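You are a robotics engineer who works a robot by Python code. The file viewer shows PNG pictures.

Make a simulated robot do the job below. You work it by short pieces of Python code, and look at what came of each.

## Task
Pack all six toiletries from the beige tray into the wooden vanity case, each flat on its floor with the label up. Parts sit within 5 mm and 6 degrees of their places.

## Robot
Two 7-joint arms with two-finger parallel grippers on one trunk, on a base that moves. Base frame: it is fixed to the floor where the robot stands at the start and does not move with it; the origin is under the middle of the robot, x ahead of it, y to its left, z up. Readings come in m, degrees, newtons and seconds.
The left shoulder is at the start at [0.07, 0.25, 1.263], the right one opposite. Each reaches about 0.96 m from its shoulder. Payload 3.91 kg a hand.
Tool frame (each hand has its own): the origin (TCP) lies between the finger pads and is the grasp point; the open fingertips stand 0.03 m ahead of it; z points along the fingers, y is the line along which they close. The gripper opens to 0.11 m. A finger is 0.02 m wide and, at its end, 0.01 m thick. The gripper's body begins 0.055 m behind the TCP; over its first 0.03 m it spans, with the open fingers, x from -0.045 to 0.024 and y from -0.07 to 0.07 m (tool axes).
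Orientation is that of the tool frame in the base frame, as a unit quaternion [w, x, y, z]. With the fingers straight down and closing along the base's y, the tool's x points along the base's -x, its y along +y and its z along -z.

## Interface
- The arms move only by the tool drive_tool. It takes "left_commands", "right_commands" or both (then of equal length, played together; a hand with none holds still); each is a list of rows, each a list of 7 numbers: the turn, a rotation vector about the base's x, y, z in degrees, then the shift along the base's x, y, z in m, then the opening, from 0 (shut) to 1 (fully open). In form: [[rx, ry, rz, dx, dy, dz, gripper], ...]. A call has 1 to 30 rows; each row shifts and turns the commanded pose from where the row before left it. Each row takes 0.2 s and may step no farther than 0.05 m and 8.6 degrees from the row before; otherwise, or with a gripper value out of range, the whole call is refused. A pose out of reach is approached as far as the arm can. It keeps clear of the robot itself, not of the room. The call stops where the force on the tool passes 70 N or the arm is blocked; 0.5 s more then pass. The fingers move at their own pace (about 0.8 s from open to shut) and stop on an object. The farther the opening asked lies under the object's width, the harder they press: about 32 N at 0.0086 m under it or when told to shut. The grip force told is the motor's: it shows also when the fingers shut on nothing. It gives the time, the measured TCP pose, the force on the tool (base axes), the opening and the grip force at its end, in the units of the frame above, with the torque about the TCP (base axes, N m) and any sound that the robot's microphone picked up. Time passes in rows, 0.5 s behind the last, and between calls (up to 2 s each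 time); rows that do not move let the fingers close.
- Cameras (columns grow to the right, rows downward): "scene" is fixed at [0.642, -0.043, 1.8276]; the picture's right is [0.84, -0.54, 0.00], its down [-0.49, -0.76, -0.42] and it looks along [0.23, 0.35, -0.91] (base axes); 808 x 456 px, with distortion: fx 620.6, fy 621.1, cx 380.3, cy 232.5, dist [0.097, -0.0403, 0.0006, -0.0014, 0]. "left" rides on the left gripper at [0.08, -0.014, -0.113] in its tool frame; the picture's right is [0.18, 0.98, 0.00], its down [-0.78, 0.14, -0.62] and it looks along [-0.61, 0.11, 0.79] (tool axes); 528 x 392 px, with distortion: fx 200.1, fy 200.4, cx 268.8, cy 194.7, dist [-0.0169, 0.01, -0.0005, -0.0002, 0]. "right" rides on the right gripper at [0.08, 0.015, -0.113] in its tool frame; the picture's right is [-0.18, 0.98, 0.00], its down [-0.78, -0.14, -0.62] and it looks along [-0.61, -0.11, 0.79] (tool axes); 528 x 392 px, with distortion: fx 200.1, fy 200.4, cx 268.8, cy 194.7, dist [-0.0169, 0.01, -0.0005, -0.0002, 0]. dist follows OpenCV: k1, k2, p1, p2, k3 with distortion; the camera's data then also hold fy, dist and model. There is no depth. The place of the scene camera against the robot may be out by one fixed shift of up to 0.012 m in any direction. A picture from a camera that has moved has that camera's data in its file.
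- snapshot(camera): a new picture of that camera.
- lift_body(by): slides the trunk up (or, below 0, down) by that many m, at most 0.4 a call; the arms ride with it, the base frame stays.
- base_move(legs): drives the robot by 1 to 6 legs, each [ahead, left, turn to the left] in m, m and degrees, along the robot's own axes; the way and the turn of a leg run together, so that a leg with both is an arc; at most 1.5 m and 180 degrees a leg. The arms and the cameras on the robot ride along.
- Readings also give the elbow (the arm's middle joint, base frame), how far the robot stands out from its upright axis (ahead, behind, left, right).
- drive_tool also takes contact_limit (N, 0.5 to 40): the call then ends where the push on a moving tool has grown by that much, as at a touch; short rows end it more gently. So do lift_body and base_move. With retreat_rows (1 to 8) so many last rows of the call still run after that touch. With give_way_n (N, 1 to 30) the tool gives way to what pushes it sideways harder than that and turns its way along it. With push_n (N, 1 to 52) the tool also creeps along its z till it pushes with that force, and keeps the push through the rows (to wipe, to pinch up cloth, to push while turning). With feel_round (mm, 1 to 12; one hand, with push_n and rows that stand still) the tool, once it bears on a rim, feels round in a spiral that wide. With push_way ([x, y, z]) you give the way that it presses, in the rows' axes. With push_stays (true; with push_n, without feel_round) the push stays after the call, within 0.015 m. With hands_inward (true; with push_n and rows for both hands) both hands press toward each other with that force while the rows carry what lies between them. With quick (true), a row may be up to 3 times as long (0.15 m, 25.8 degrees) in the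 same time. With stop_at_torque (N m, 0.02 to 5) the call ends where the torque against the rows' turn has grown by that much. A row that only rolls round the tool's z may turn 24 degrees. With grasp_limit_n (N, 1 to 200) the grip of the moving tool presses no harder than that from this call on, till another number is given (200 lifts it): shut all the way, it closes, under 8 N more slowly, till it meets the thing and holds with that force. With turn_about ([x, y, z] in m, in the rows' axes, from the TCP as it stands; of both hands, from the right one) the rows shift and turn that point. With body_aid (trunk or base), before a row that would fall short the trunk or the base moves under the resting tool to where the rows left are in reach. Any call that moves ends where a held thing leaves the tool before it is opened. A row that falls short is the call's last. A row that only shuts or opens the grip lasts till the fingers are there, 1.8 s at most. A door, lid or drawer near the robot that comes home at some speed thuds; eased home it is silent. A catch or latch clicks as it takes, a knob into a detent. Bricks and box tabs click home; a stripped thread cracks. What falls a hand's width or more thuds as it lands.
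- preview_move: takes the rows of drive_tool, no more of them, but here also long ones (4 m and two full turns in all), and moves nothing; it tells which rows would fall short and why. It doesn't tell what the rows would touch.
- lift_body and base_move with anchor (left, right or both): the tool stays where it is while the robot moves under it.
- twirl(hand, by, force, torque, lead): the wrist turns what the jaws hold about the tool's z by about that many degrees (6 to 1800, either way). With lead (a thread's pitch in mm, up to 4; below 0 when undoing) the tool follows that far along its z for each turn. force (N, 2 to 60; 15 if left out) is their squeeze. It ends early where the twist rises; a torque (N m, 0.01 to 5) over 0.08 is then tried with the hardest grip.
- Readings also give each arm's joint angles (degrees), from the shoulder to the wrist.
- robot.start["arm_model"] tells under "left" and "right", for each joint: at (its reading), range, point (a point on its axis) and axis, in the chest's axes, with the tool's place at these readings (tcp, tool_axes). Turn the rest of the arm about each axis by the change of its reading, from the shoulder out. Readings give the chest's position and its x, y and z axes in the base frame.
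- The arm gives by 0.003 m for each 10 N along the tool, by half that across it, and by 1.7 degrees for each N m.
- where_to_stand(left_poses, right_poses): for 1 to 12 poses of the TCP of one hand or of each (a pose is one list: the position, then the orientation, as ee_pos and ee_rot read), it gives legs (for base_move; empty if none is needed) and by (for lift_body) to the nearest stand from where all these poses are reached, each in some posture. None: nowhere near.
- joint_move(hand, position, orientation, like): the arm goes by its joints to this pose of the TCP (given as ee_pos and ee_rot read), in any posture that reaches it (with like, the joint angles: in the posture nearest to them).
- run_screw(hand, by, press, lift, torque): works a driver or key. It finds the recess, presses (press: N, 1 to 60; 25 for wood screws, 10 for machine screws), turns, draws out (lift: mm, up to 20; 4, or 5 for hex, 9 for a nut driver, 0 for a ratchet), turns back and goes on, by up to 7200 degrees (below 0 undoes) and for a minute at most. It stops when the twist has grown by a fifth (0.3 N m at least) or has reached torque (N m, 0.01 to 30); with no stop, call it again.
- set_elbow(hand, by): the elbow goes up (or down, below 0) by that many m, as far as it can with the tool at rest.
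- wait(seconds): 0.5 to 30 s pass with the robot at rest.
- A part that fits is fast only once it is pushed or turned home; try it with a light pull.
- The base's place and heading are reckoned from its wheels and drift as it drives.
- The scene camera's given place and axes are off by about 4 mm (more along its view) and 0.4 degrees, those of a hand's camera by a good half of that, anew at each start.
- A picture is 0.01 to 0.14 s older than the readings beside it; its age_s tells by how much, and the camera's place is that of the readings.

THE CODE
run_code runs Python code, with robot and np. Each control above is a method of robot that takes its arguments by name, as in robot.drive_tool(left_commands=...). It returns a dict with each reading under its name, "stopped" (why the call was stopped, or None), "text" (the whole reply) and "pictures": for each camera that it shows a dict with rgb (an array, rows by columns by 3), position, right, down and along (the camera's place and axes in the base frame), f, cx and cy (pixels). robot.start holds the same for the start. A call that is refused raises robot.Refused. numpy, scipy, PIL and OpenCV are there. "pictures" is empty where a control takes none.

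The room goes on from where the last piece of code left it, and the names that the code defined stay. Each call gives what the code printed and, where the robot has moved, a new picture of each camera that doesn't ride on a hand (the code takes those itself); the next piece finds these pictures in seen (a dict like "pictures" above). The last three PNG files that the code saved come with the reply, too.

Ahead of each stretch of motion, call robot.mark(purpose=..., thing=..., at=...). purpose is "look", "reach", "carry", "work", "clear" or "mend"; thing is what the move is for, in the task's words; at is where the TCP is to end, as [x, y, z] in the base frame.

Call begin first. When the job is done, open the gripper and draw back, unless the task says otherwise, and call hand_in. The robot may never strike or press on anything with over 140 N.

Request:
begin()

```text
The code runs in /workdir/runs/start0.
time_s: 0.0
left_ee_pos: [0.417, 0.3996, 1.0689]
left_ee_rot: [0.0, -0.001, 1.0, -0.001]
left_wrist_force: [0.0, 0.2, -0.3]
left_ft_torque: [0.0, 0.03, 0.02]
left_grip_width: 0.1098
left_finger_force: 0.1
left_joint angles: [26.1, 72.6, -18.1, 128.1, 82.8, -106.4, 43.7]
left_elbow: [0.1441, 0.6273, 1.1587]
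right_ee_pos: [0.6597, -0.0344, 1.1154]
right_ee_rot: [-0.001, 0.0, 1.0, 0.0]
right_wrist_force: [-0.5, -0.2, 0.0]
right_ft_torque: [0.01, -0.01, 0.0]
right_grip_width: 0.11
right_finger_force: 0.0
right_joint angles: [87.6, 16.5, -79.2, 77.6, -94.6, 99.2, -119.5]
right_elbow: [0.4593, -0.3433, 1.2502]
trunk travel left (down, up): [-0.698, 0.242]
robot x, y, heading: [0.0042, 0.0008, -0.2]
stands out: [0.714, 0.29, 0.715, 0.422]
chest position: [0.0044, 0.0005, 1.2631]
chest axes: [[1.0, 0.0, -0.0036], [0.0, 1.0, -0.0009], [0.0036, 0.0009, 1.0]]
at 0 s; pictures: scene
```

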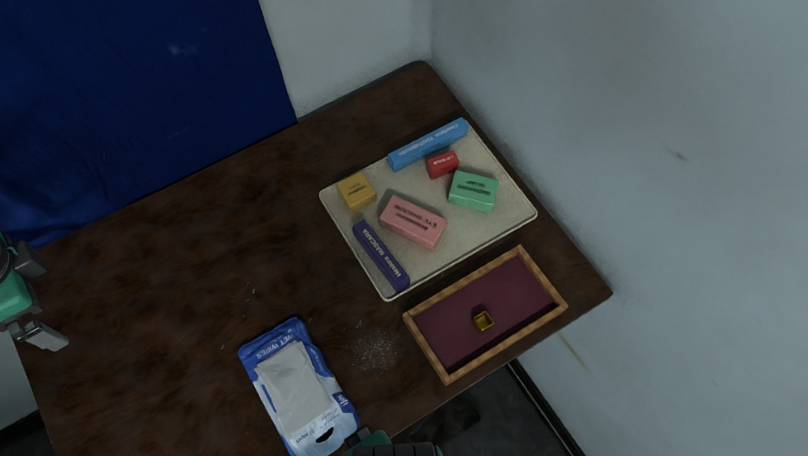

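```python
from PIL import Image
import cv2
print(robot.start.keys())
for k,v in robot.start.items():
    if k!='pictures': print(k, v)
S={}
for c in ['scene','left','right']:
    r=robot.snapshot(camera=c)
    print(r.keys())
    p=r['pictures'][c]; S[c]=p
    print({k:v for k,v in p.items() if k!='rgb'})
im=Image.fromarray(S['scene']['rgb']); im.save('s0.png')
im.crop((300,90,630,400)).resize((1320,1240),Image.LANCZOS).save('s0c.png')
Image.fromarray(S['left']['rgb']).resize((1056,784)).save('l.png')
Image.fromarray(S['right']['rgb']).resize((1056,784)).save('r.png')
```

```text
dict_keys(['stopped', 'text', 'time_s', 'left_ee_pos', 'left_ee_rot', 'left_wrist_force', 'left_ft_torque', 'left_grip_width', 'left_finger_force', 'left_joint angles', 'left_elbow', 'right_ee_pos', 'right_ee_rot', 'right_wrist_force', 'right_ft_torque', 'right_grip_width', 'right_finger_force', 'right_joint angles', 'right_elbow', 'trunk travel left (down, up)', 'robot x, y, heading', 'stands out', 'chest position', 'chest axes', 'pictures', 'arm_model'])
stopped None
text time_s: 0.0
left_ee_pos: [0.417, 0.3996, 1.0689]
left_ee_rot: [0.0, -0.001, 1.0, -0.001]
left_wrist_force: [0.0, 0.2, -0.3]
left_ft_torque: [0.0, 0.03, 0.02]
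left_grip_width: 0.1098
left_finger_force: 0.1
left_joint angles: [26.1, 72.6, -18.1, 128.1, 82.8, -106.4, 43.7]
left_elbow: [0.1441, 0.6273, 1.1587]
right_ee_pos: [0.6597, -0.0344, 1.1154]
right_ee_rot: [-0.001, 0.0, 1.0, 0.0]
right_wrist_force: [-0.5, -0.2, 0.0]
right_ft_torque: [0.01, -0.01, 0.0]
right_grip_width: 0.11
right_finger_force: 0.0
right_joint angles: [87.6, 16.5, -79.2, 77.6, -94.6, 99.2, -119.5]
right_elbow: [0.4593, -0.3433, 1.2502]
trunk travel left (down, up): [-0.698, 0.242]
robot x, y, heading: [0.0042, 0.0008, -0.2]
stands out: [0.714, 0.29, 0.715, 0.422]
chest position: [0.0044, 0.0005, 1.2631]
chest axes: [[1.0, 0.0, -0.0036], [0.0, 1.0, -0.0009], [0.0036, 0.0009, 1.0]]
time_s 0.0
left_ee_pos [0.417, 0.3996, 1.0689]
left_ee_rot [0.0, -0.001, 1.0, -0.001]
left_wrist_force [0.0, 0.2, -0.3]
left_ft_torque [0.0, 0.03, 0.02]
left_grip_width 0.1098
left_finger_force 0.1
left_joint angles [26.1, 72.6, -18.1, 128.1, 82.8, -106.4, 43.7]
left_elbow [0.1441, 0.6273, 1.1587]
right_ee_pos [0.6597, -0.0344, 1.1154]
right_ee_rot [-0.001, 0.0, 1.0, 0.0]
right_wrist_force [-0.5, -0.2, 0.0]
right_ft_torque [0.01, -0.01, 0.0]
right_grip_width 0.11
right_finger_force 0.0
right_joint angles [87.6, 16.5, -79.2, 77.6, -94.6, 99.2, -119.5]
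right_elbow [0.4593, -0.3433, 1.2502]
trunk travel left (down, up) [-0.698, 0.242]
robot x, y, heading [0.0042, 0.0008, -0.2]
stands out [0.714, 0.29, 0.715, 0.422]
chest position [0.0044, 0.0005, 1.2631]
chest axes [[1.0, 0.0, -0.0036], [0.0, 1.0, -0.0009], [0.0036, 0.0009, 1.0]]
arm_model {'left': {'at': [26.08, 72.61, -18.15, 128.08, 82.78, -106.44, 43.67], 'range': [[-66.0, 170.0], [-23.0, 147.0], [-147.0, 147.0], [2.0, 144.0], [-164.0, 164.0], [-115.0, 115.0], [-172.0, 172.0]], 'point': [[0.0655, 0.1732, 0.0007], [0.0655, 0.2488, 0.0008], [0.0814, 0.3633, -0.0313], [0.1381, 0.6287, -0.1029], [0.2343, 0.5642, -0.0714], [0.4086, 0.3976, 0.0006], [0.4089, 0.3977, -0.0544]], 'axis': [[0.0, -1.0, -0.0009], [0.8966, -0.0004, 0.4428], [-0.1323, -0.9545, 0.2671], [0.1223, -0.2831, -0.9513], [-0.6927, 0.6621, -0.2861], [-0.6898, -0.724, -0.0053], [-0.0061, -0.0016, 1.0]], 'slides': [False, False, False, False, False, False, False], 'tcp': [0.4098, 0.3979, -0.1894], 'tool_axes': [[-1.0, -0.0009, -0.0061], [-0.0009, 1.0, 0.0016], [0.0061, 0.0016, -1.0]]}, 'right': {'at': [87.55, 16.51, -79.22, 77.63, -94.63, 99.25, -119.5], 'range': [[-66.0, 170.0], [-23.0, 147.0], [-147.0, 147.0], [2.0, 144.0], [-164.0, 164.0], [-115.0, 115.0], [-172.0, 172.0]], 'point': [[0.0655, -0.1756, 0.0004], [0.0655, -0.2512, 0.0003], [0.1805, -0.2853, -0.0042], [0.4544, -0.3461, -0.0113], [0.5293, -0.254, 0.0067], [0.6513, -0.0379, 0.0482], [0.6517, -0.0378, -0.0068]], 'axis': [[0.0, -1.0, -0.0009], [-0.0391, 0.0009, -0.9992], [0.958, -0.2842, -0.0378], [-0.0147, -0.1802, 0.9835], [0.4849, 0.8589, 0.1646], [-0.8704, 0.4923, -0.0048], [0.0061, 0.0011, -1.0]], 'slides': [False, False, False, False, False, False, False], 'tcp': [0.6525, -0.0376, -0.1418], 'tool_axes': [[-1.0, 0.0, -0.0061], [0.0, 1.0, 0.0011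], [0.0061, 0.0011, -1.0]]}}
dict_keys(['stopped', 'text', 'taken', 'pictures'])
{'position': array([ 0.642 , -0.043 ,  1.8276]), 'right': array([ 0.8413, -0.5406,  0.    ]), 'down': array([-0.4906, -0.7635, -0.42  ]), 'along': array([ 0.227 ,  0.3533, -0.9075]), 'f': 620.6, 'cx': 380.3, 'cy': 232.5, 'fy': 621.1, 'dist': array([ 0.097 , -0.0403,  0.0006, -0.0014,  0.    ]), 'model': 'radial', 'age_s': 0.041}
dict_keys(['stopped', 'text', 'taken', 'pictures'])
{'position': array([0.3378, 0.3869, 1.1831]), 'right': array([-1.793e-01,  9.838e-01,  2.000e-04]), 'down': array([0.7761, 0.1413, 0.6146]), 'along': array([ 0.6046,  0.1104, -0.7888]), 'f': 200.1, 'cx': 268.8, 'cy': 194.7, 'fy': 200.4, 'dist': array([-0.0169,  0.01  , -0.0005, -0.0002,  0.    ]), 'model': 'radial', 'age_s': 0.029}
dict_keys(['stopped', 'text', 'taken', 'pictures'])
{'position': array([ 0.5811, -0.0201,  1.2279]), 'right': array([ 1.800e-01,  9.837e-01, -8.000e-04]), 'down': array([ 0.7761, -0.1415,  0.6145]), 'along': array([ 0.6044, -0.1112, -0.7889]), 'f': 200.1, 'cx': 268.8, 'cy': 194.7, 'fy': 200.4, 'dist': array([-0.0169,  0.01  , -0.0005, -0.0002,  0.    ]), 'model': 'radial', 'age_s': 0.025}
at 0 s; pictures: s0c.png, l.png, r.png
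```

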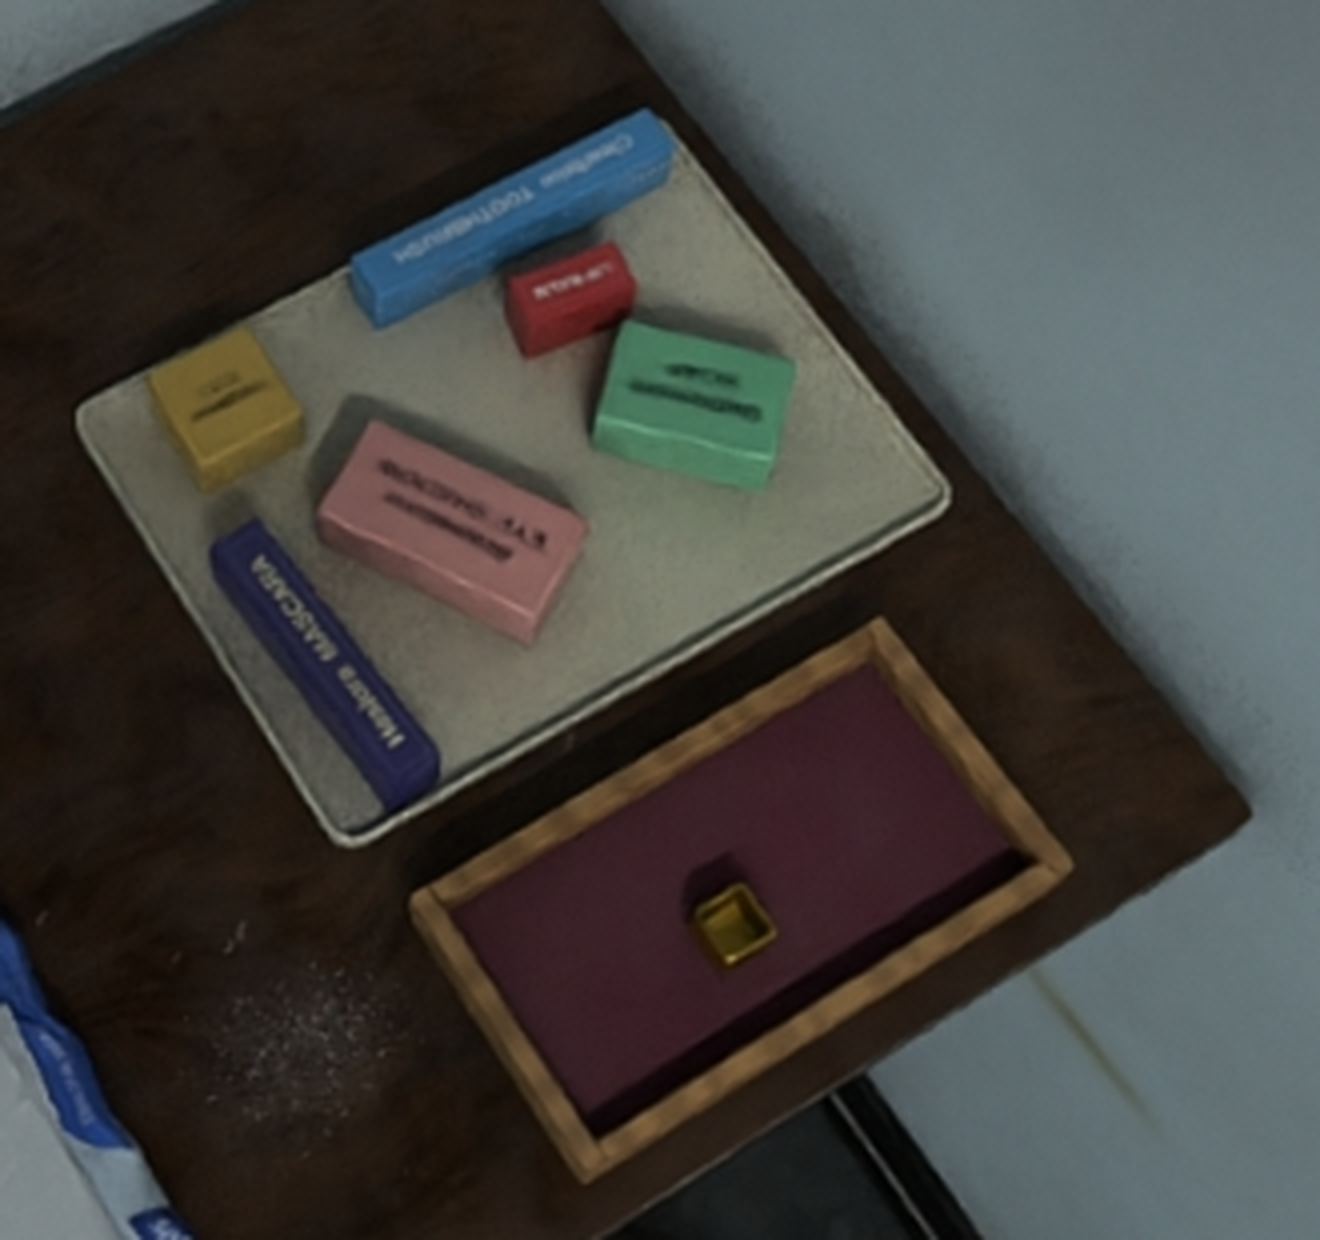

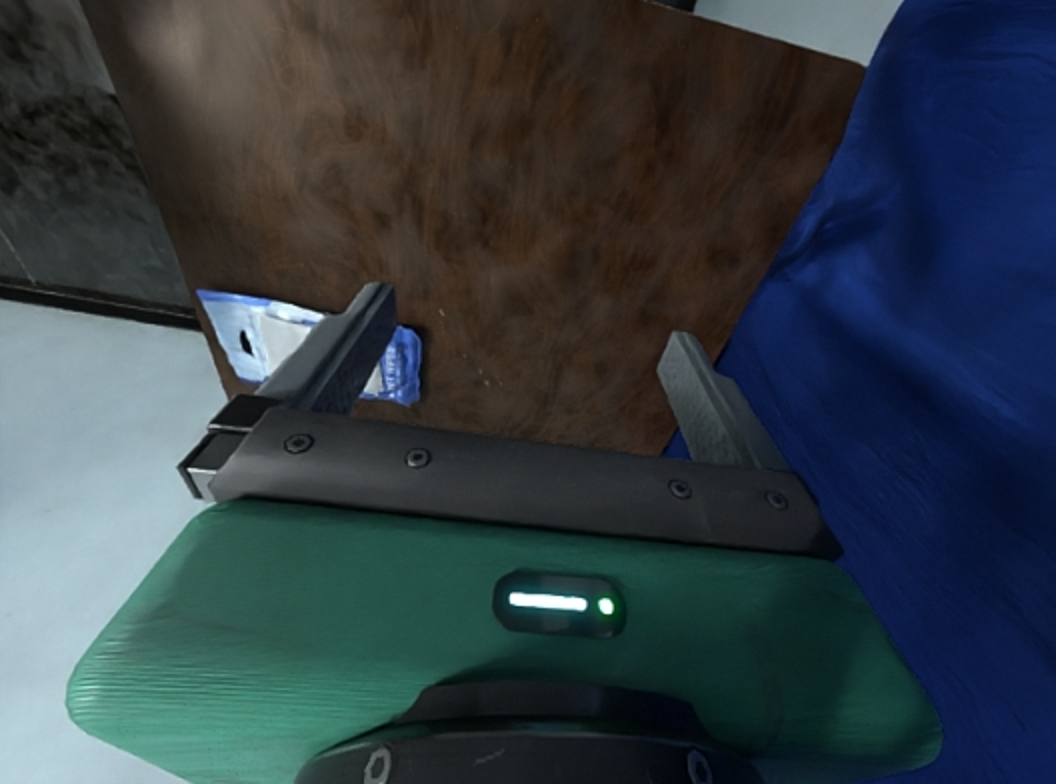

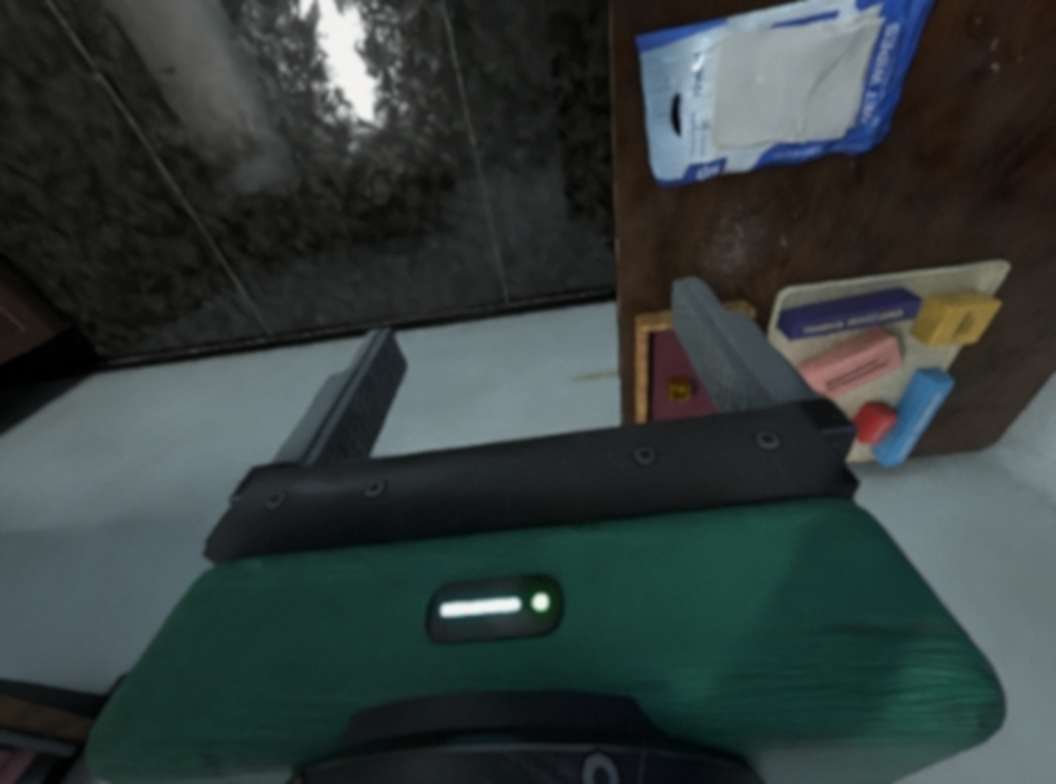

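```python
def avg_snap(c,n=8):
    ps=[robot.snapshot(camera=c)['pictures'][c] for _ in range(n)]
    p=dict(ps[-1]); p['rgb']=np.mean([q['rgb'].astype(float) for q in ps],0)
    return p
def Kof(p): return np.array([[p['f'],0,p['cx']],[0,p.get('fy',p['f']),p['cy']],[0,0,1.]])
def Rof(p):
    R=np.array([p['right'],p['down'],p['along']],float)
    u,s,vt=np.linalg.svd(R); return u@vt
def ray(p,uv):
    uv=np.array(uv,float).reshape(-1,1,2)
    n=cv2.undistortPoints(uv,Kof(p),np.array(p['dist'],float)).reshape(-1,2)
    d=np.c_[n,np.ones(len(n))]@Rof(p)
    return d/np.linalg.norm(d,axis=1,keepdims=True)
def onz(p,uv,z):
    d=ray(p,uv); t=(z-p['position'][2])/d[:,2]
    return np.array(p['position'])+d*t[:,None]
def proj(p,X):
    X=np.array(X,float).reshape(-1,3)
    c=(X-p['position'])@Rof(p).T
    x=c[:,0]/c[:,2];y=c[:,1]/c[:,2]
    k1,k2,p1,p2,k3=p['dist']; r2=x*x+y*y
    f=1+k1*r2+k2*r2**2+k3*r2**3
    xd=x*f+2*p1*x*y+p2*(r2+2*x*x); yd=y*f+p1*(r2+2*y*y)+2*p2*x*y
    return np.c_[p['f']*xd+p['cx'],p.get('fy',p['f'])*yd+p['cy']]
def tri(obs):
    A=np.zeros((3,3));b=np.zeros(3)
    for p,uv in obs:
        d=ray(p,uv)[0];M=np.eye(3)-np.outer(d,d);A+=M;b+=M@p['position']
    X=np.linalg.solve(A,b)
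    return X,[np.round(proj(p,X)[0]-uv,1) for p,uv in obs]
def u8(a,g=1.0,gam=1.0): return (np.clip((a/255.*g),0,1)**gam*255).astype(np.uint8)
def crop(p,box,sc,name,g=1.0,gam=1.0,grid=10):
    from PIL import ImageDraw
    x0,y0,x1,y1=box
    a=u8(p['rgb'].astype(float),g,gam)[y0:y1,x0:x1]
    im=Image.fromarray(cv2.resize(a,None,fx=sc,fy=sc,interpolation=cv2.INTER_CUBIC))
    d=ImageDraw.Draw(im)
    if grid:
        for x in range((x0//grid+1)*grid,x1,grid):
            X=(x-x0+.5)*sc; d.line([(X,0),(X,8)],fill=(255,255,0)); d.text((X+2,8),str(x),fill=(255,255,0))
        for y in range((y0//grid+1)*grid,y1,grid):
            Y=(y-y0+.5)*sc; d.line([(0,Y),(8,Y)],fill=(255,255,0)); d.text((10,Y-4),str(y),fill=(255,255,0))
    im.save(name)
SC0=avg_snap('scene',12); R0=avg_snap('right',12); L0=avg_snap('left',6)
crop(SC0,(310,105,550,310),6,'a.png',1.4,0.8)
crop(SC0,(390,235,580,395),7,'b.png',1.4,0.7)
crop(R0,(300,110,520,245),6,'c.png',1.2,0.8)
```

```text
at 0 s; pictures: a.png, b.png, c.png
```

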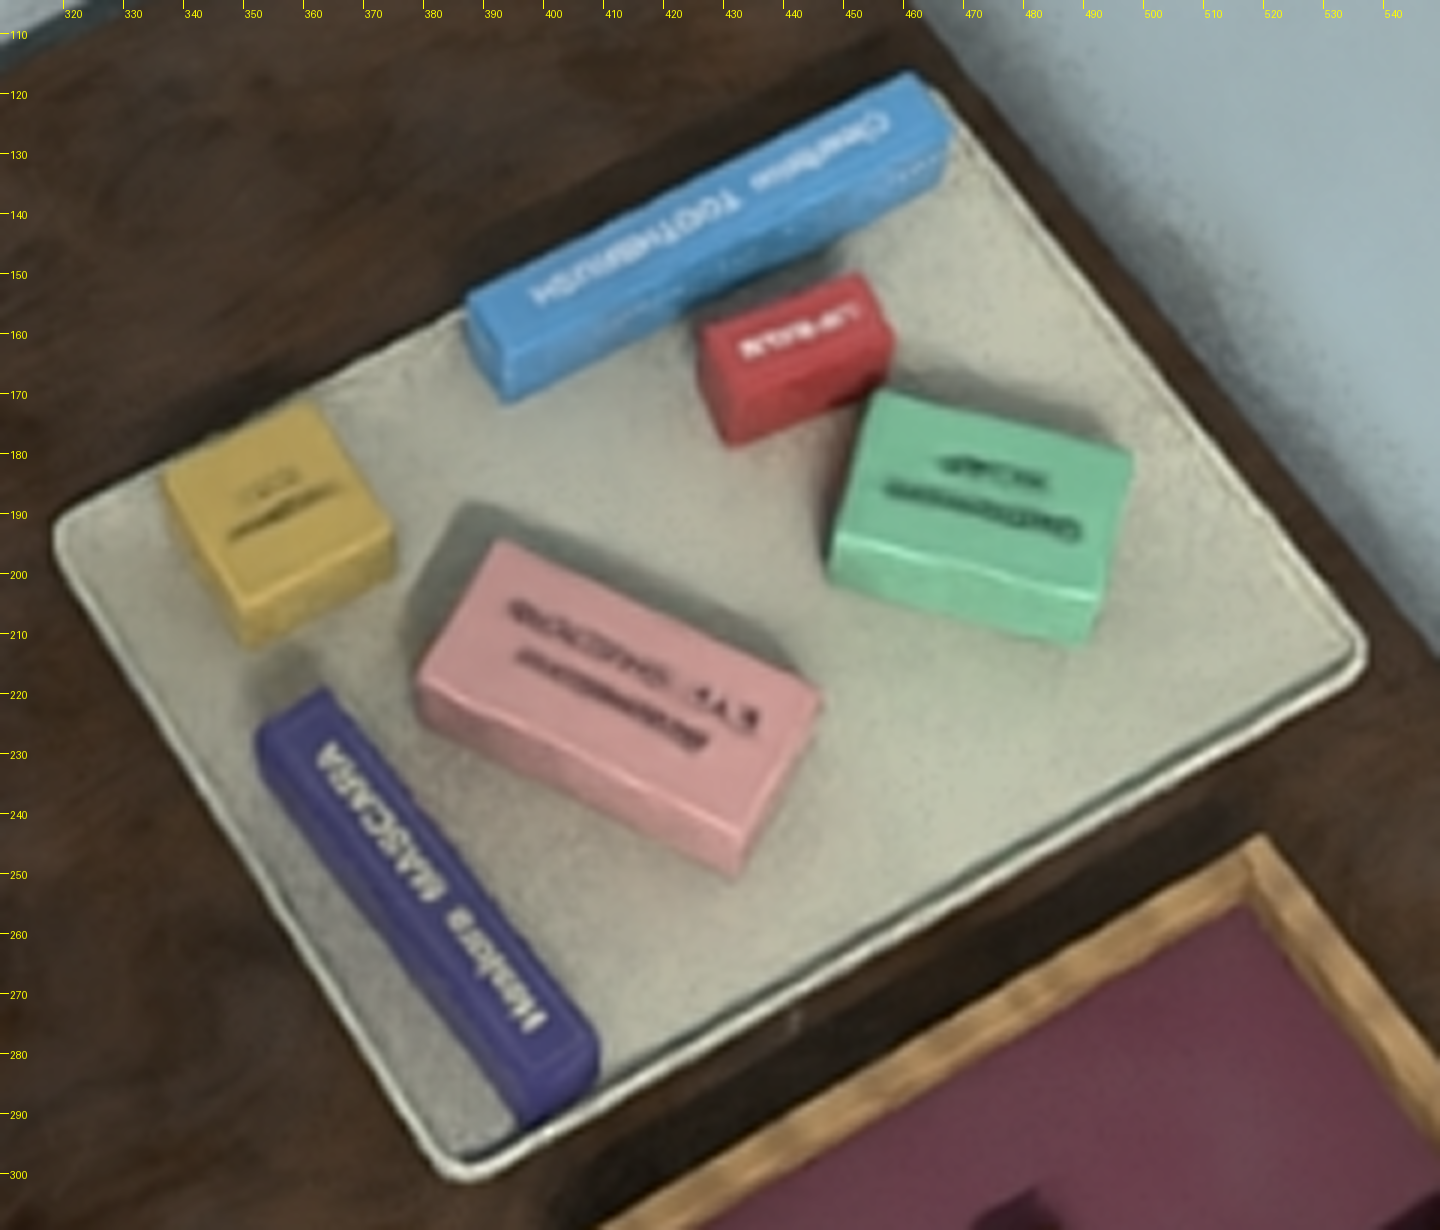

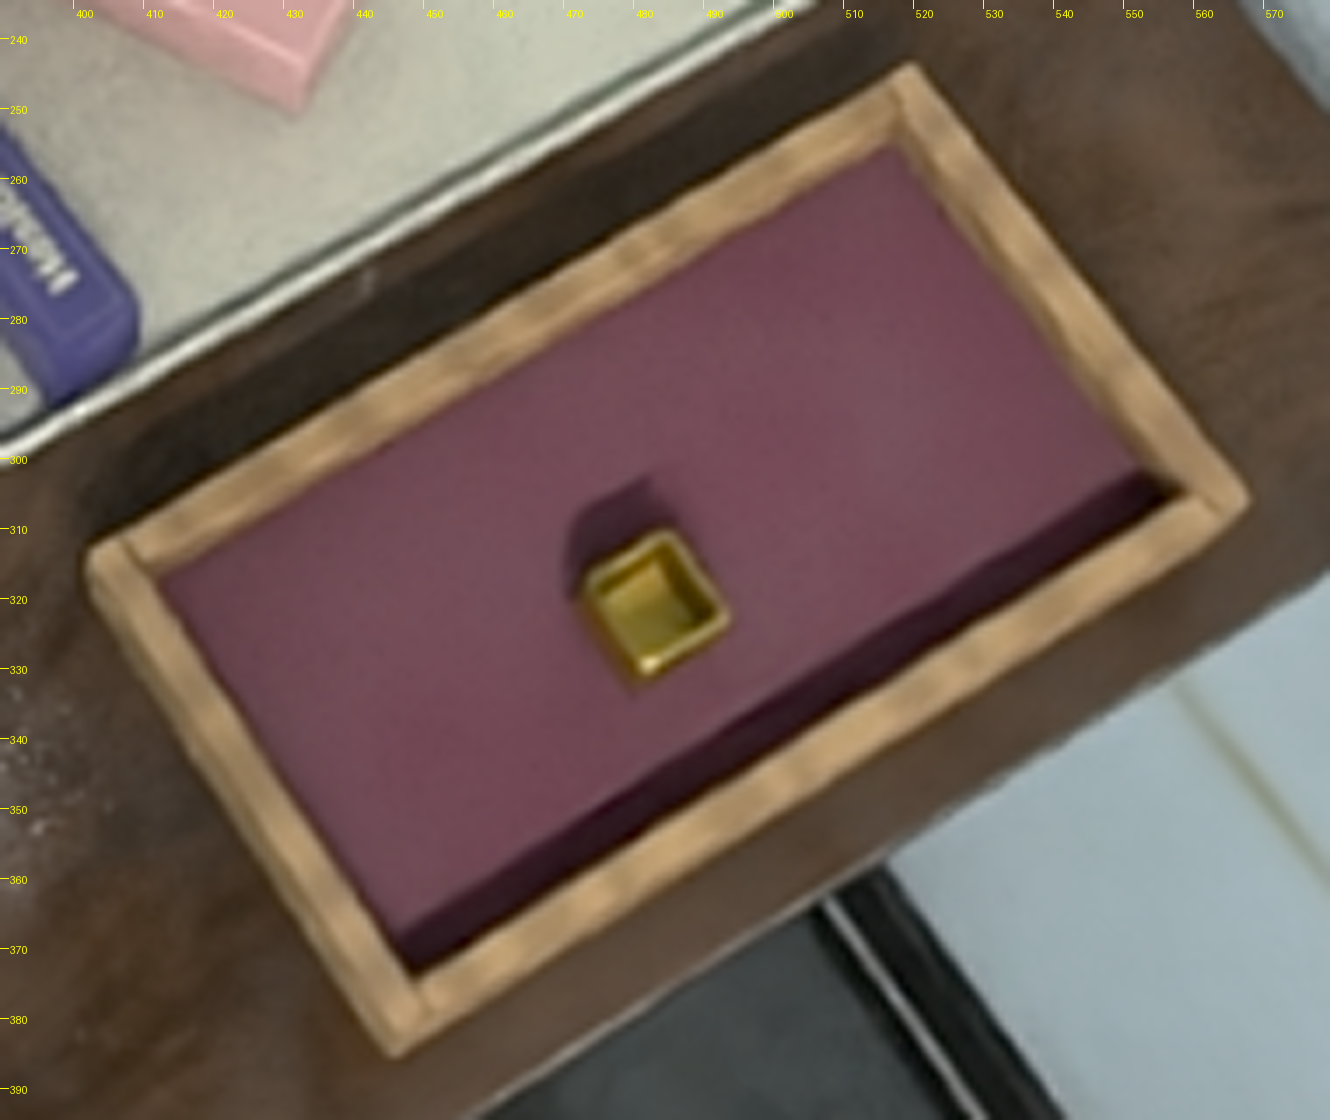

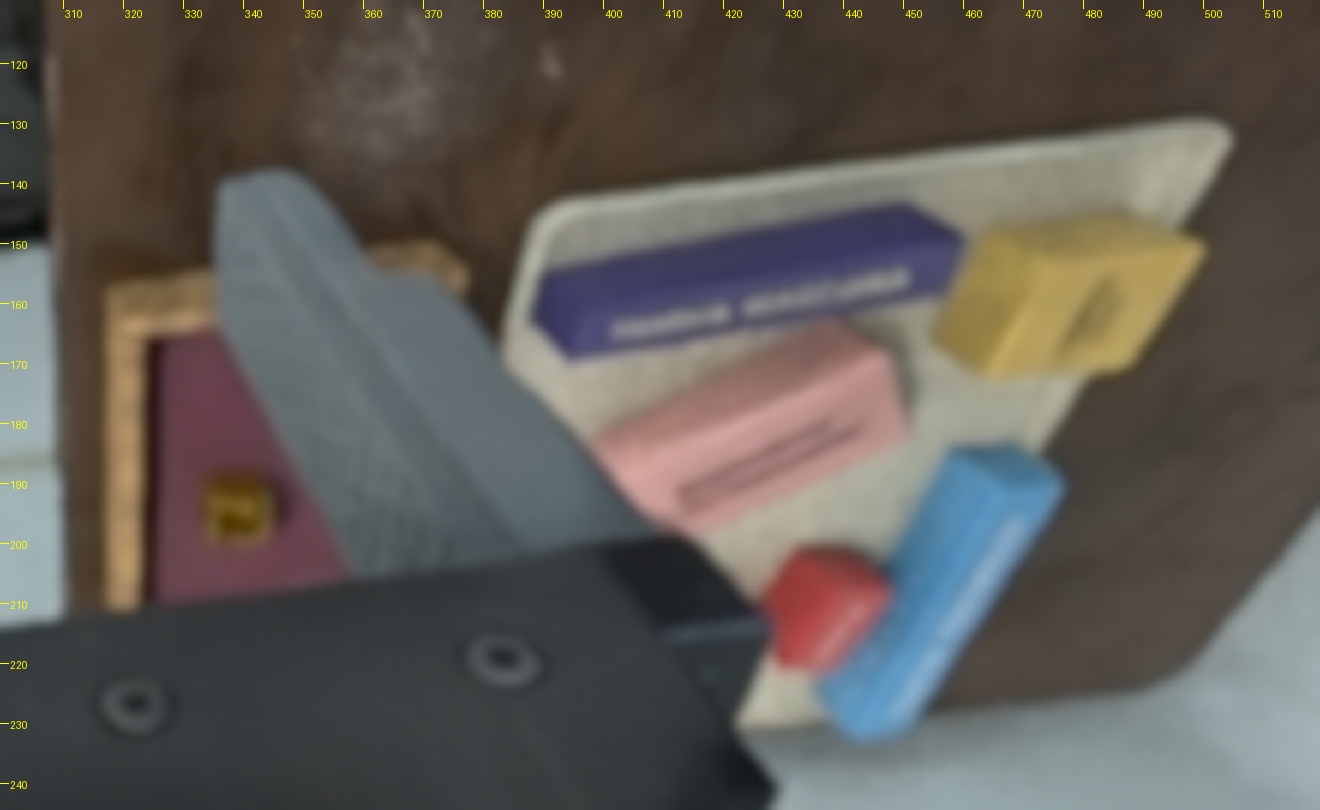

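```python
np.set_printoptions(precision=4,suppress=True,linewidth=150)
def A(x,y): return np.array([310+x/6-.5,105+y/6-.5])
def B(x,y): return np.array([390+x/7-.5,235+y/7-.5])
def C(x,y): return np.array([300+x/6-.5,110+y/6-.5])
for n,s,r in [('socket top c',B(657,601),C(239,518)),
 ('case corner near-right top',B(398,1055),C(105,318)),
 ('tray near right',A(455,1178),C(540,203)),
 ('tray near left',A(50,525),C(1240,118)),
 ('yellow top near left',A(160,470),C(1207,245)),
 ('yellow top far left',A(310,400),C(1130,370)),
 ('yellow top far right',A(395,525),C(985,378)),
 ('blue top near left',A(465,297),C(1066,487)),
 ('speck',np.array([358.5,324.5]),C(551,66)),
 ('pink top far left',A(500,538),C(912,432)),
 ]:
    print(n,*tri([(SC0,s),(R0,r)]))
```

```text
socket top c [0.9664 0.1211 0.7765] [array([2.7, 2.4]), array([ 2.1, -0.6])]
case corner near-right top [0.8478 0.0637 0.7738] [array([3.2, 3.6]), array([ 3. , -0.7])]
tray near right [0.8525 0.2609 0.7234] [array([1.9, 0.7]), array([ 1.4, -0.9])]
tray near left [0.8569 0.5201 0.7437] [array([0.1, 0. ]), array([ 0.1, -0. ])]
yellow top near left [0.8918 0.4996 0.7774] [array([1.1, 0.1]), array([ 1.1, -0.7])]
yellow top far left [0.9448 0.491  0.7846] [array([1.6, 0.3]), array([ 1.5, -0.9])]
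yellow top far right [0.9461 0.442  0.7746] [array([1.7, 0.4]), array([ 1.4, -0.8])]
blue top near left [1.0095 0.4958 0.7833] [array([2.4, 0.6]), array([ 2.1, -1. ])]
speck [0.7848 0.2465 0.7367] [array([1.7, 0.5]), array([ 1.2, -1. ])]
pink top far left [0.971  0.4197 0.7757] [array([1.4, 0.4]), array([ 1.1, -0.6])]
at 0 s; pictures: none, as the robot has not moved
```

```python
from PIL import ImageDraw
def topview(p,z,xr,yr,res,name=None,g=1.3,gam=0.8,grid=0.01):
    xs=np.arange(xr[1],xr[0],-res); ys=np.arange(yr[1],yr[0],-res)
    Y,X=np.meshgrid(ys,xs)
    uv=proj(p,np.c_[X.ravel(),Y.ravel(),np.full(X.size,z)]).reshape(*X.shape,2).astype(np.float32)
    a=cv2.remap(p['rgb'].astype(np.float32),uv[...,0],uv[...,1],cv2.INTER_CUBIC)
    im=Image.fromarray(u8(a,g,gam)); d=ImageDraw.Draw(im)
    if grid:
        for x in np.arange(np.ceil(xr[0]/grid)*grid,xr[1],grid):
            v=(xr[1]-x)/res; d.line([(0,v),(8,v)],fill=(255,255,0)); d.text((10,v-5),'%.0f'%(x*1000),fill=(255,255,0))
        for y in np.arange(np.ceil(yr[0]/grid)*grid,yr[1],grid):
            u=(yr[1]-y)/res; d.line([(u,0),(u,8)],fill=(255,255,0)); d.text((u-8,10),'%.0f'%(y*1000),fill=(255,255,0))
    if name: im.save(name)
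    return im
topview(SC0,0.778,(0.80,1.25),(0.0,0.55),0.0004,'a.png',grid=0.02)
topview(SC0,0.745,(0.2,1.4),(-0.3,0.9),0.001,'b.png',grid=0.05)
```

```text
at 0 s; pictures: a.png, b.png
```

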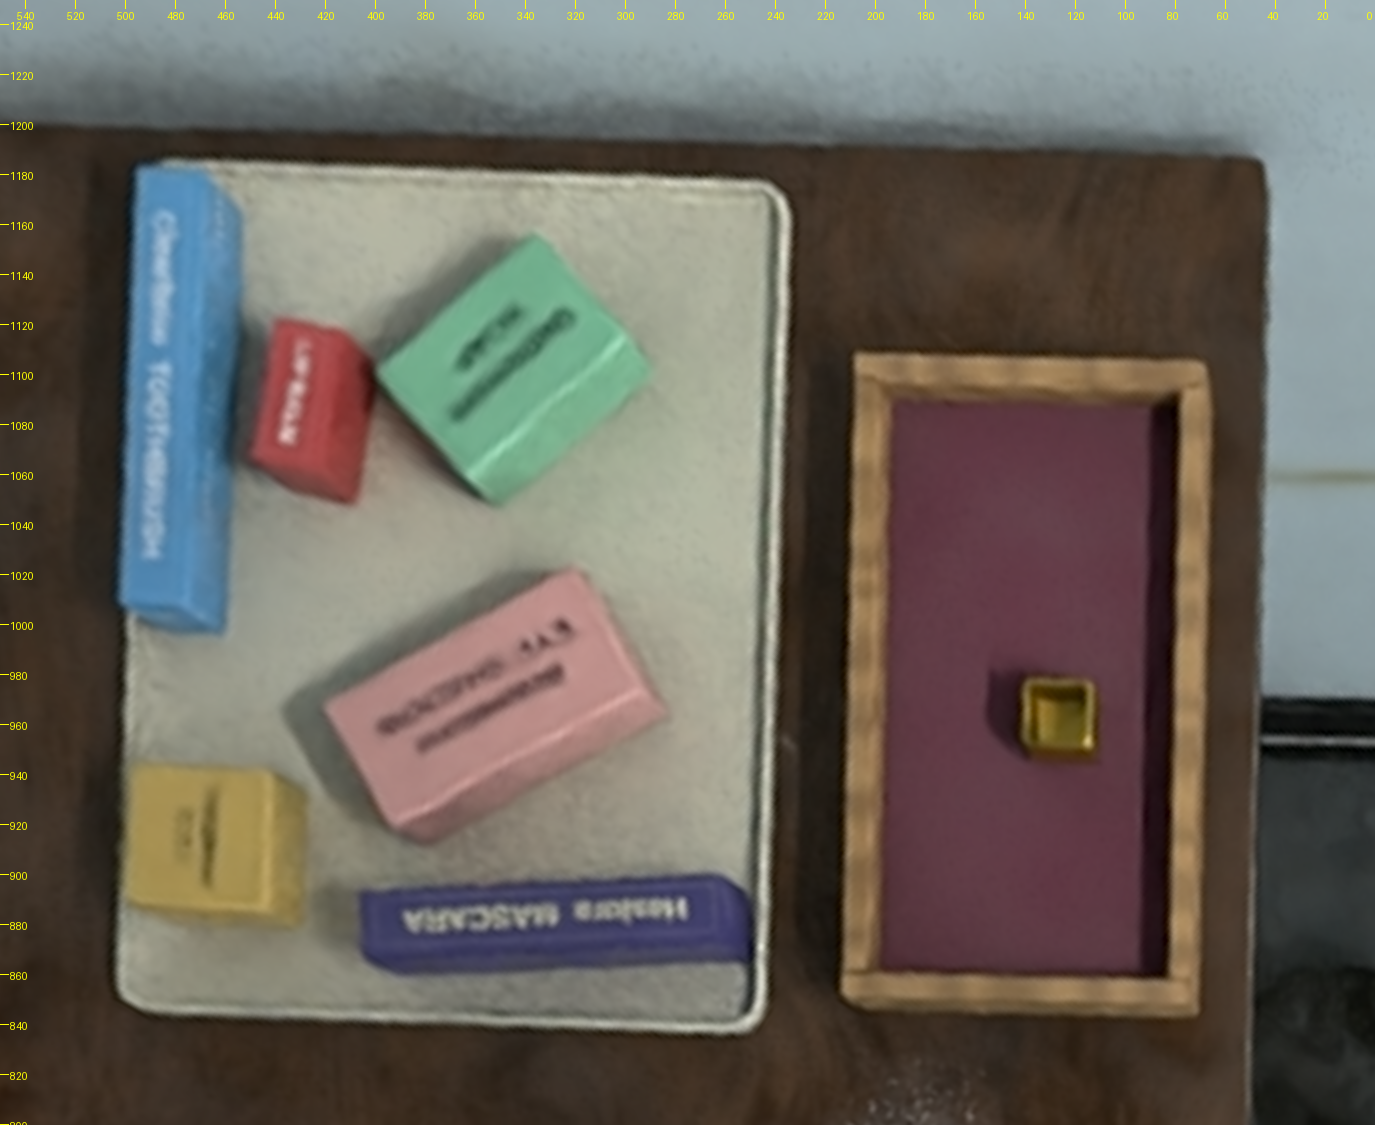

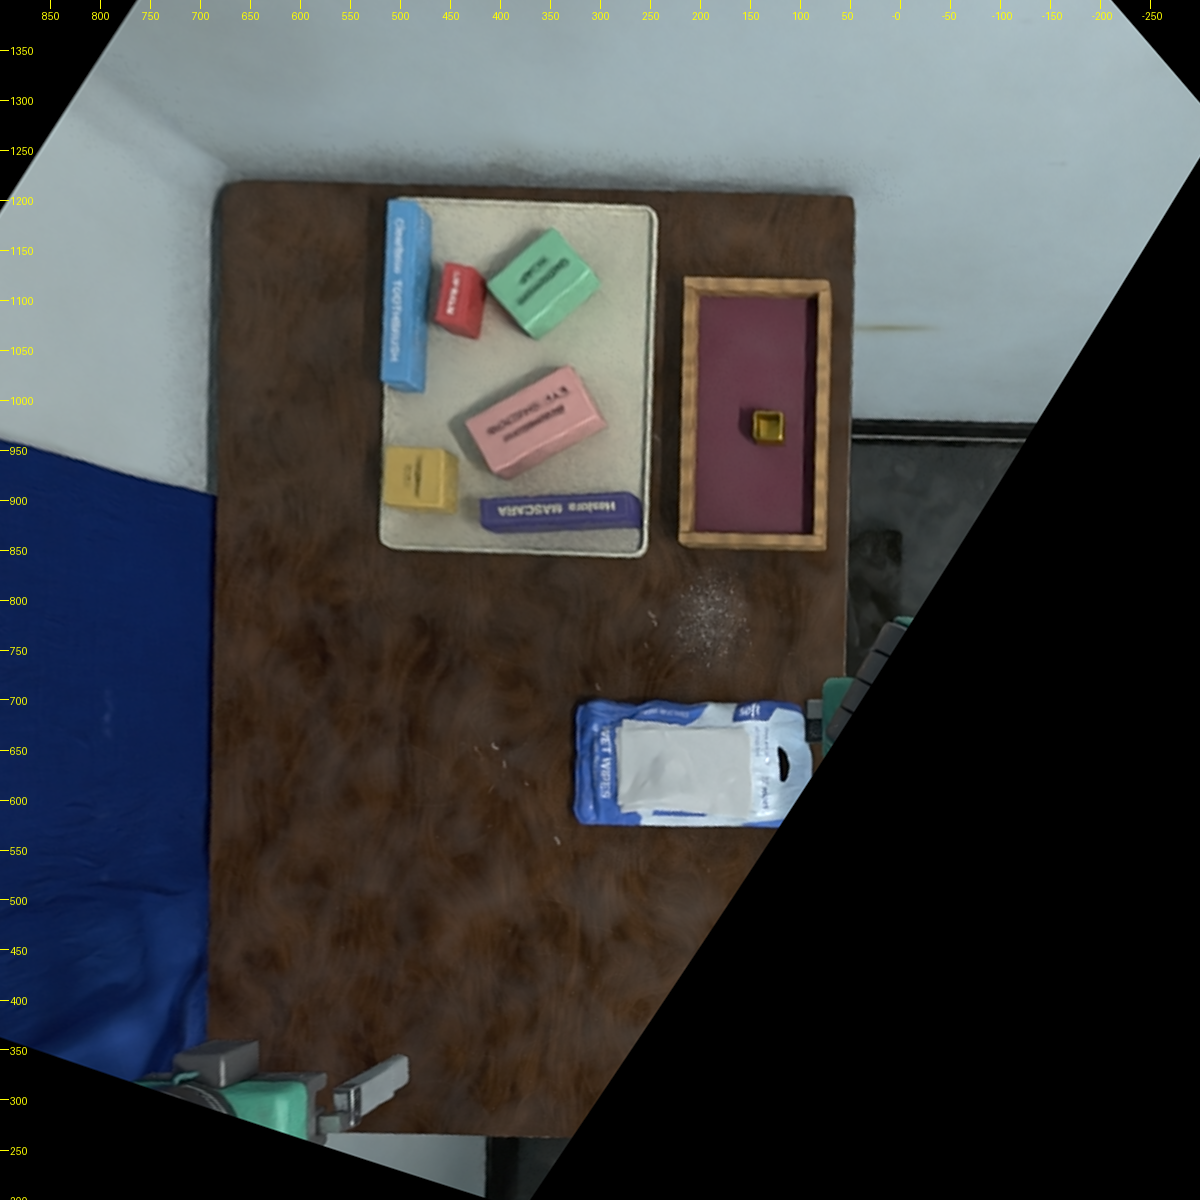

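```python
pieces={'T':(6,1),'M':(5,1),'E':(4,2),'S':(3,2),'Y':(2,2),'L':(2,1)}
sols=[]
def rec(g,rem):
    e=[(i,j) for i in range(8) for j in range(4) if g[i][j]=='.']
    if not e: sols.append([r[:] for r in g]); return
    i,j=e[0]
    for k in rem:
        for a,b in {pieces[k],pieces[k][::-1]}:
            if i+a<=8 and j+b<=4 and all(g[i+u][j+v]=='.' for u in range(a) for v in range(b)):
                h=[r[:] for r in g]
                for u in range(a):
                    for v in range(b): h[i+u][j+v]=k
                rec(h,rem-{k})
g=[['.']*4 for _ in range(8)]; g[3][1]='#'
rec(g,set(pieces))
for s in sols:
    for j in range(3,-1,-1): print(''.join(s[i][j] for i in range(8)))
    print()
from scipy.optimize import least_squares
from scipy.ndimage import map_coordinates, gaussian_filter
def corners(b):
    cx,cy,yaw,L,W,z0,z1=b
    c,s=np.cos(np.radians(yaw)),np.sin(np.radians(yaw))
    P=[]
    for z in (z0,z1):
        for u,v in ((1,1),(-1,1),(-1,-1),(1,-1)):
            P.append([cx+c*u*L/2-s*v*W/2,cy+s*u*L/2+c*v*W/2,z])
    return np.array(P)
FACES=[(4,5,6,7),(0,1,5,4),(1,2,6,5),(2,3,7,6),(3,0,4,7),(3,2,1,0)]
def vis_edges(b,cam):
    P=corners(b); ctr=P.mean(0); E={}
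    for f in FACES:
        fc=P[list(f)].mean(0); n=fc-ctr
        if n@(cam-fc)>0:
            for k in range(4):
                e=tuple(sorted((f[k],f[(k+1)%4]))); E[e]=E.get(e,0)+1
    return E
def drawboxes(p,boxes,box,sc,name,g=1.3,gam=0.8,extra=None):
    x0,y0,x1,y1=box
    a=u8(p['rgb'].astype(float),g,gam)[y0:y1,x0:x1]
    im=Image.fromarray(cv2.resize(a,None,fx=sc,fy=sc,interpolation=cv2.INTER_CUBIC)); d=ImageDraw.Draw(im)
    def line(a,b,col):
        X=np.linspace(a,b,12)
        if ((X-p['position'])@p['along']).min()<0.02: return
        uv=(proj(p,X)-[x0-.5,y0-.5])*sc
        d.line([tuple(q) for q in uv],fill=col)
    for b in boxes:
        P=corners(b)
        for e in vis_edges(b,p['position']): line(P[e[0]],P[e[1]],(255,255,0))
    for a_,b_ in (extra or []): line(np.array(a_),np.array(b_),(0,255,255))
    im.save(name)
ZT=0.748
BX={'T':[1.096,0.486,-2,0.175,0.026,ZT,ZT+0.03],
    'M':[0.885,0.333,-87.5,0.145,0.026,ZT,ZT+0.036],
    'E':[0.971,0.354,-61,0.113,0.055,ZT,ZT+0.036],
    'S':[1.108,0.349,-48,0.084,0.055,ZT,ZT+0.033],
    'Y':[0.914,0.470,-2,0.055,0.055,ZT,ZT+0.034],
    'L':[1.089,0.428,-10,0.055,0.026,ZT,ZT+0.042]}
drawboxes(SC0,BX.values(),(310,105,550,310),6,'a.png')
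for uv in [(45,180),(0,130),(0,215),(250,150),(120,168),(300,150)]:
    print(uv,onz(R0,uv,0))
```

```text
YYTTTTTT
YYLLEEEE
SSS#EEEE
SSSMMMMM

(45, 180) [[ 1.0904 -1.7982  0.    ]]
(0, 130) [[ 0.7246 -1.7418  0.    ]]
(0, 215) [[ 1.3302 -2.464   0.    ]]
(250, 150) [[ 1.1304 -0.2483  0.    ]]
(120, 168) [[ 1.0973 -1.1881  0.    ]]
(300, 150) [[1.1899 0.0779 0.    ]]
at 0 s; pictures: a.png
```

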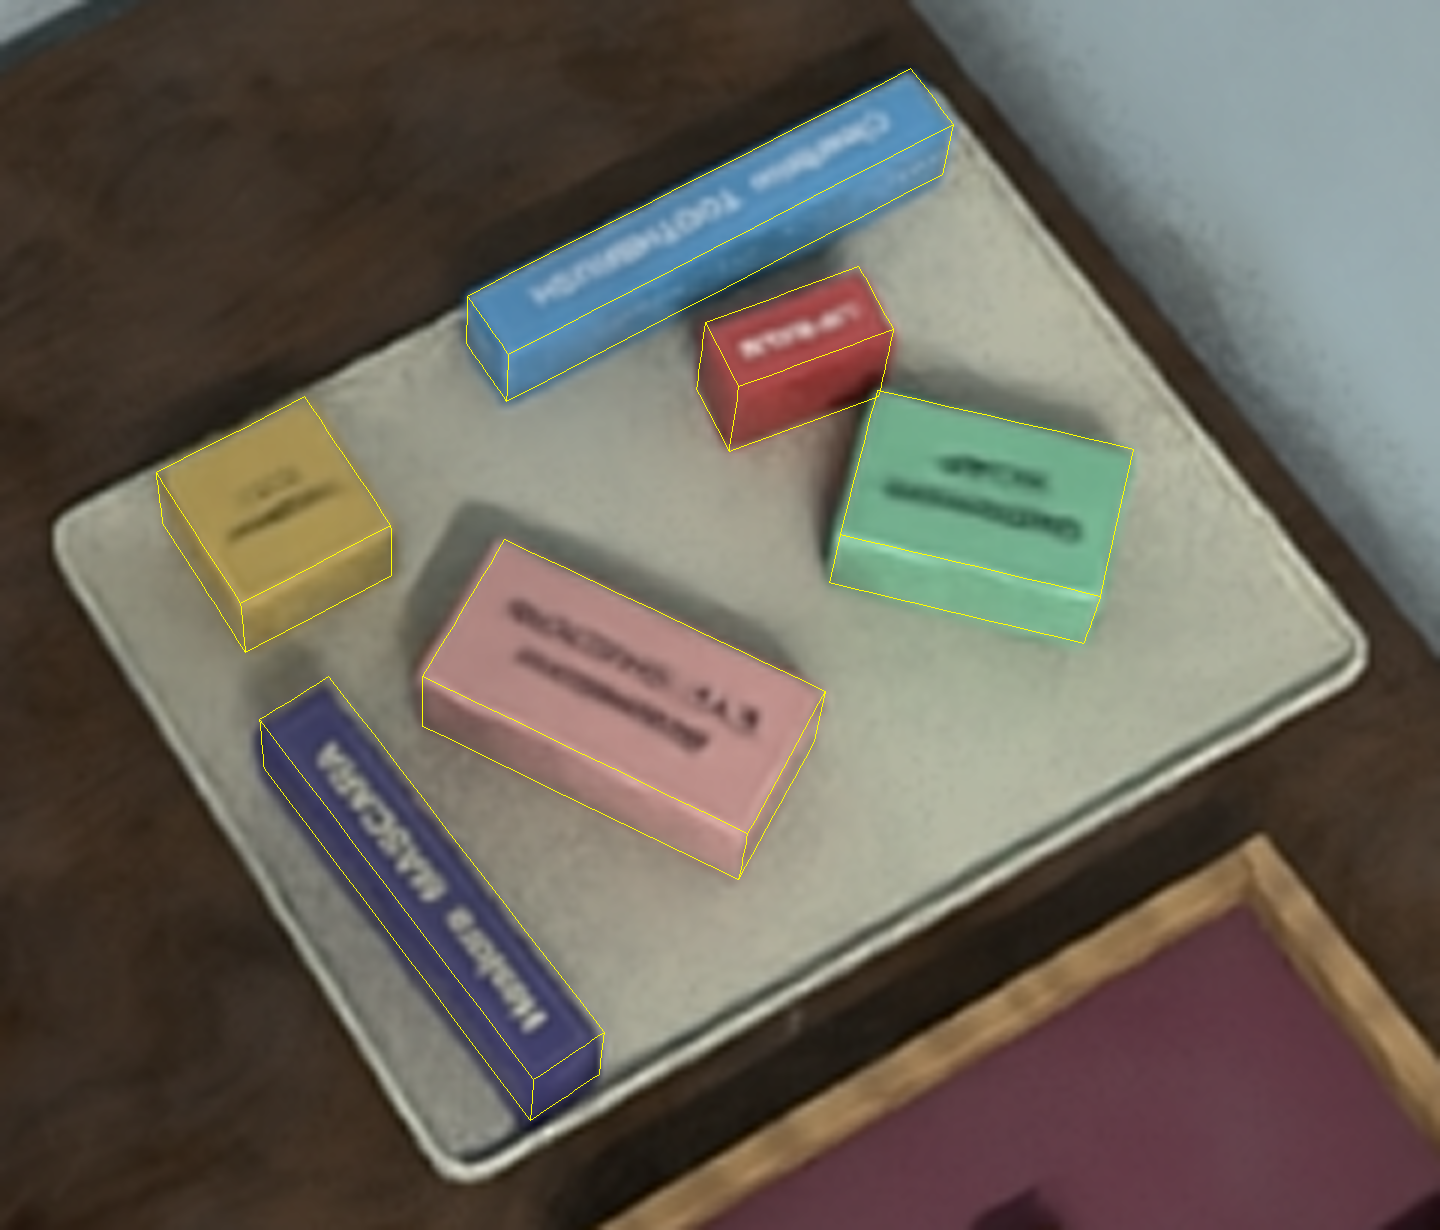

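```python
def occluded(X,cam,boxes,marg=0.001):
    occ=np.zeros(len(X),bool)
    for b in boxes:
        cx,cy,yaw,L,W,z0,z1=b
        c,s=np.cos(np.radians(yaw)),np.sin(np.radians(yaw))
        Rm=np.array([[c,s,0],[-s,c,0],[0,0,1]]); o=np.array([cx,cy,(z0+z1)/2]); h=np.array([L/2,W/2,(z1-z0)/2])+marg
        a=(X-o)@Rm.T; d=(cam-X)@Rm.T
        t1=(-h-a)/d; t2=(h-a)/d
        tn=np.minimum(t1,t2).max(1); tf=np.maximum(t1,t2).min(1)
        occ|=(tn<tf)&(tf>0)&(tn<1)
    return occ
def edge_meas(p,X,T,rng=2.5,minc=3.0,img=None):
    # X points, T tangents; returns measured uv, normal, strength
    img=p['rgb'].astype(float) if img is None else img
    uv=proj(p,X); t=proj(p,X+T*1e-3)-uv; t/=np.linalg.norm(t,axis=1,keepdims=True); n=np.c_[-t[:,1],t[:,0]]
    ss=np.arange(-rng-1,rng+1.01,0.2)
    prof=0
    for o in (-1,0,1):
        Q=uv[:,None]+n[:,None]*ss[None,:,None]+t[:,None]*o
        prof=prof+np.stack([map_coordinates(img[...,k],[Q[...,1],Q[...,0]],order=3,mode='nearest') for k in range(3)],-1)/3
    gr=np.linalg.norm(prof[:,10:]-prof[:,:-10],axis=-1)/2; s2=ss[5:-5]
    k=gr.argmax(1); ok=(k>0)&(k<len(s2)-1)&(gr.max(1)>minc)
    ok&=(uv[:,0]>4)&(uv[:,1]>4)&(uv[:,0]<img.shape[1]-5)&(uv[:,1]<img.shape[0]-5)
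    kk=np.clip(k,1,len(s2)-2); i=np.arange(len(k))
    a,b,c=gr[i,kk-1],gr[i,kk],gr[i,kk+1]
    off=s2[kk]+0.2*0.5*(a-c)/np.minimum(a-2*b+c,-1e-9)
    return uv+n*off[:,None],n,ok,gr.max(1)
def fitbox(b,views,free,others=(),creases=False,rngs=(3,2,1.5),n=14,prior=None,verbose=True,skip=None):
    b=np.array(b,float)
    for rng in rngs:
        obs=[]
        for vi,p in enumerate(views):
            P=corners(b)
            for e,cnt in vis_edges(b,p['position']).items():
                if cnt==2 and not creases: continue
                if skip and skip(vi,e): continue
                Ln=np.linalg.norm(P[e[1]]-P[e[0]]); m=min(0.3,0.006/Ln)
                s=np.linspace(m,1-m,max(3,int(Ln/0.005)))
                X=P[e[0]]+s[:,None]*(P[e[1]]-P[e[0]]); T=np.tile((P[e[1]]-P[e[0]])/Ln,(len(s),1))
                uv,nn,ok,st=edge_meas(p,X,T,rng)
                ok&=~occluded(X,p['position'],others)
                if 'mask' in p:
                    ui=np.clip(uv.round().astype(int),0,[p['mask'].shape[1]-1,p['mask'].shape[0]-1]); ok&=p['mask'][ui[:,1],ui[:,0]]
                if ok.any(): obs.append((p,e,s[ok],uv[ok],nn[ok]))
        def res(x):
            bb=b.copy(); bb[free]=x; P=corners(bb); r=[]
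            for p,e,s,uv,nn in obs:
                X=P[e[0]]+s[:,None]*(P[e[1]]-P[e[0]]); r.append(((proj(p,X)-uv)*nn).sum(1))
            return np.concatenate(r)
        sc=np.array([1e-3,1e-3,1,1e-3,1e-3,1e-3,1e-3])[free]
        o=least_squares(res,b[free],x_scale=sc,loss='soft_l1',f_scale=0.3); b[free]=o.x
    r=res(o.x)
    if verbose: print('   n',len(r),'mad %.2f'%np.median(abs(r)),np.round(b[:2],4),'yaw %.2f'%b[2],'LWH',np.round([b[3]*1e3,b[4]*1e3,(b[6]-b[5])*1e3],1),'z',np.round(b[5:],4))
    return b
for k in BX:
    print(k); BX[k]=fitbox(BX[k],[SC0],[0,1,2,3,4,6],[v for q,v in BX.items() if q!=k])
drawboxes(SC0,BX.values(),(310,105,550,310),6,'a.png')
```

```text
T
   n 88 mad 0.13 [1.0935 0.4831] yaw -2.24 LWH [175.7  25.2  36.3] z [0.748  0.7843]
M
   n 84 mad 0.18 [0.8818 0.3292] yaw -87.37 LWH [145.5  26.5  41.1] z [0.748  0.7891]
E
   n 71 mad 0.16 [0.9711 0.3586] yaw -60.75 LWH [113.8  60.8  24.4] z [0.748  0.7724]
S
   n 69 mad 0.11 [1.1048 0.3467] yaw -48.35 LWH [85.6 51.2 41.5] z [0.748  0.7895]
Y
   n 52 mad 0.20 [0.9147 0.4694] yaw -2.52 LWH [57.3 57.3 34.7] z [0.748  0.7827]
L
   n 43 mad 0.08 [1.09   0.4287] yaw -9.44 LWH [58.  26.9 35.6] z [0.748  0.7836]
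at 0 s; pictures: a.png
```

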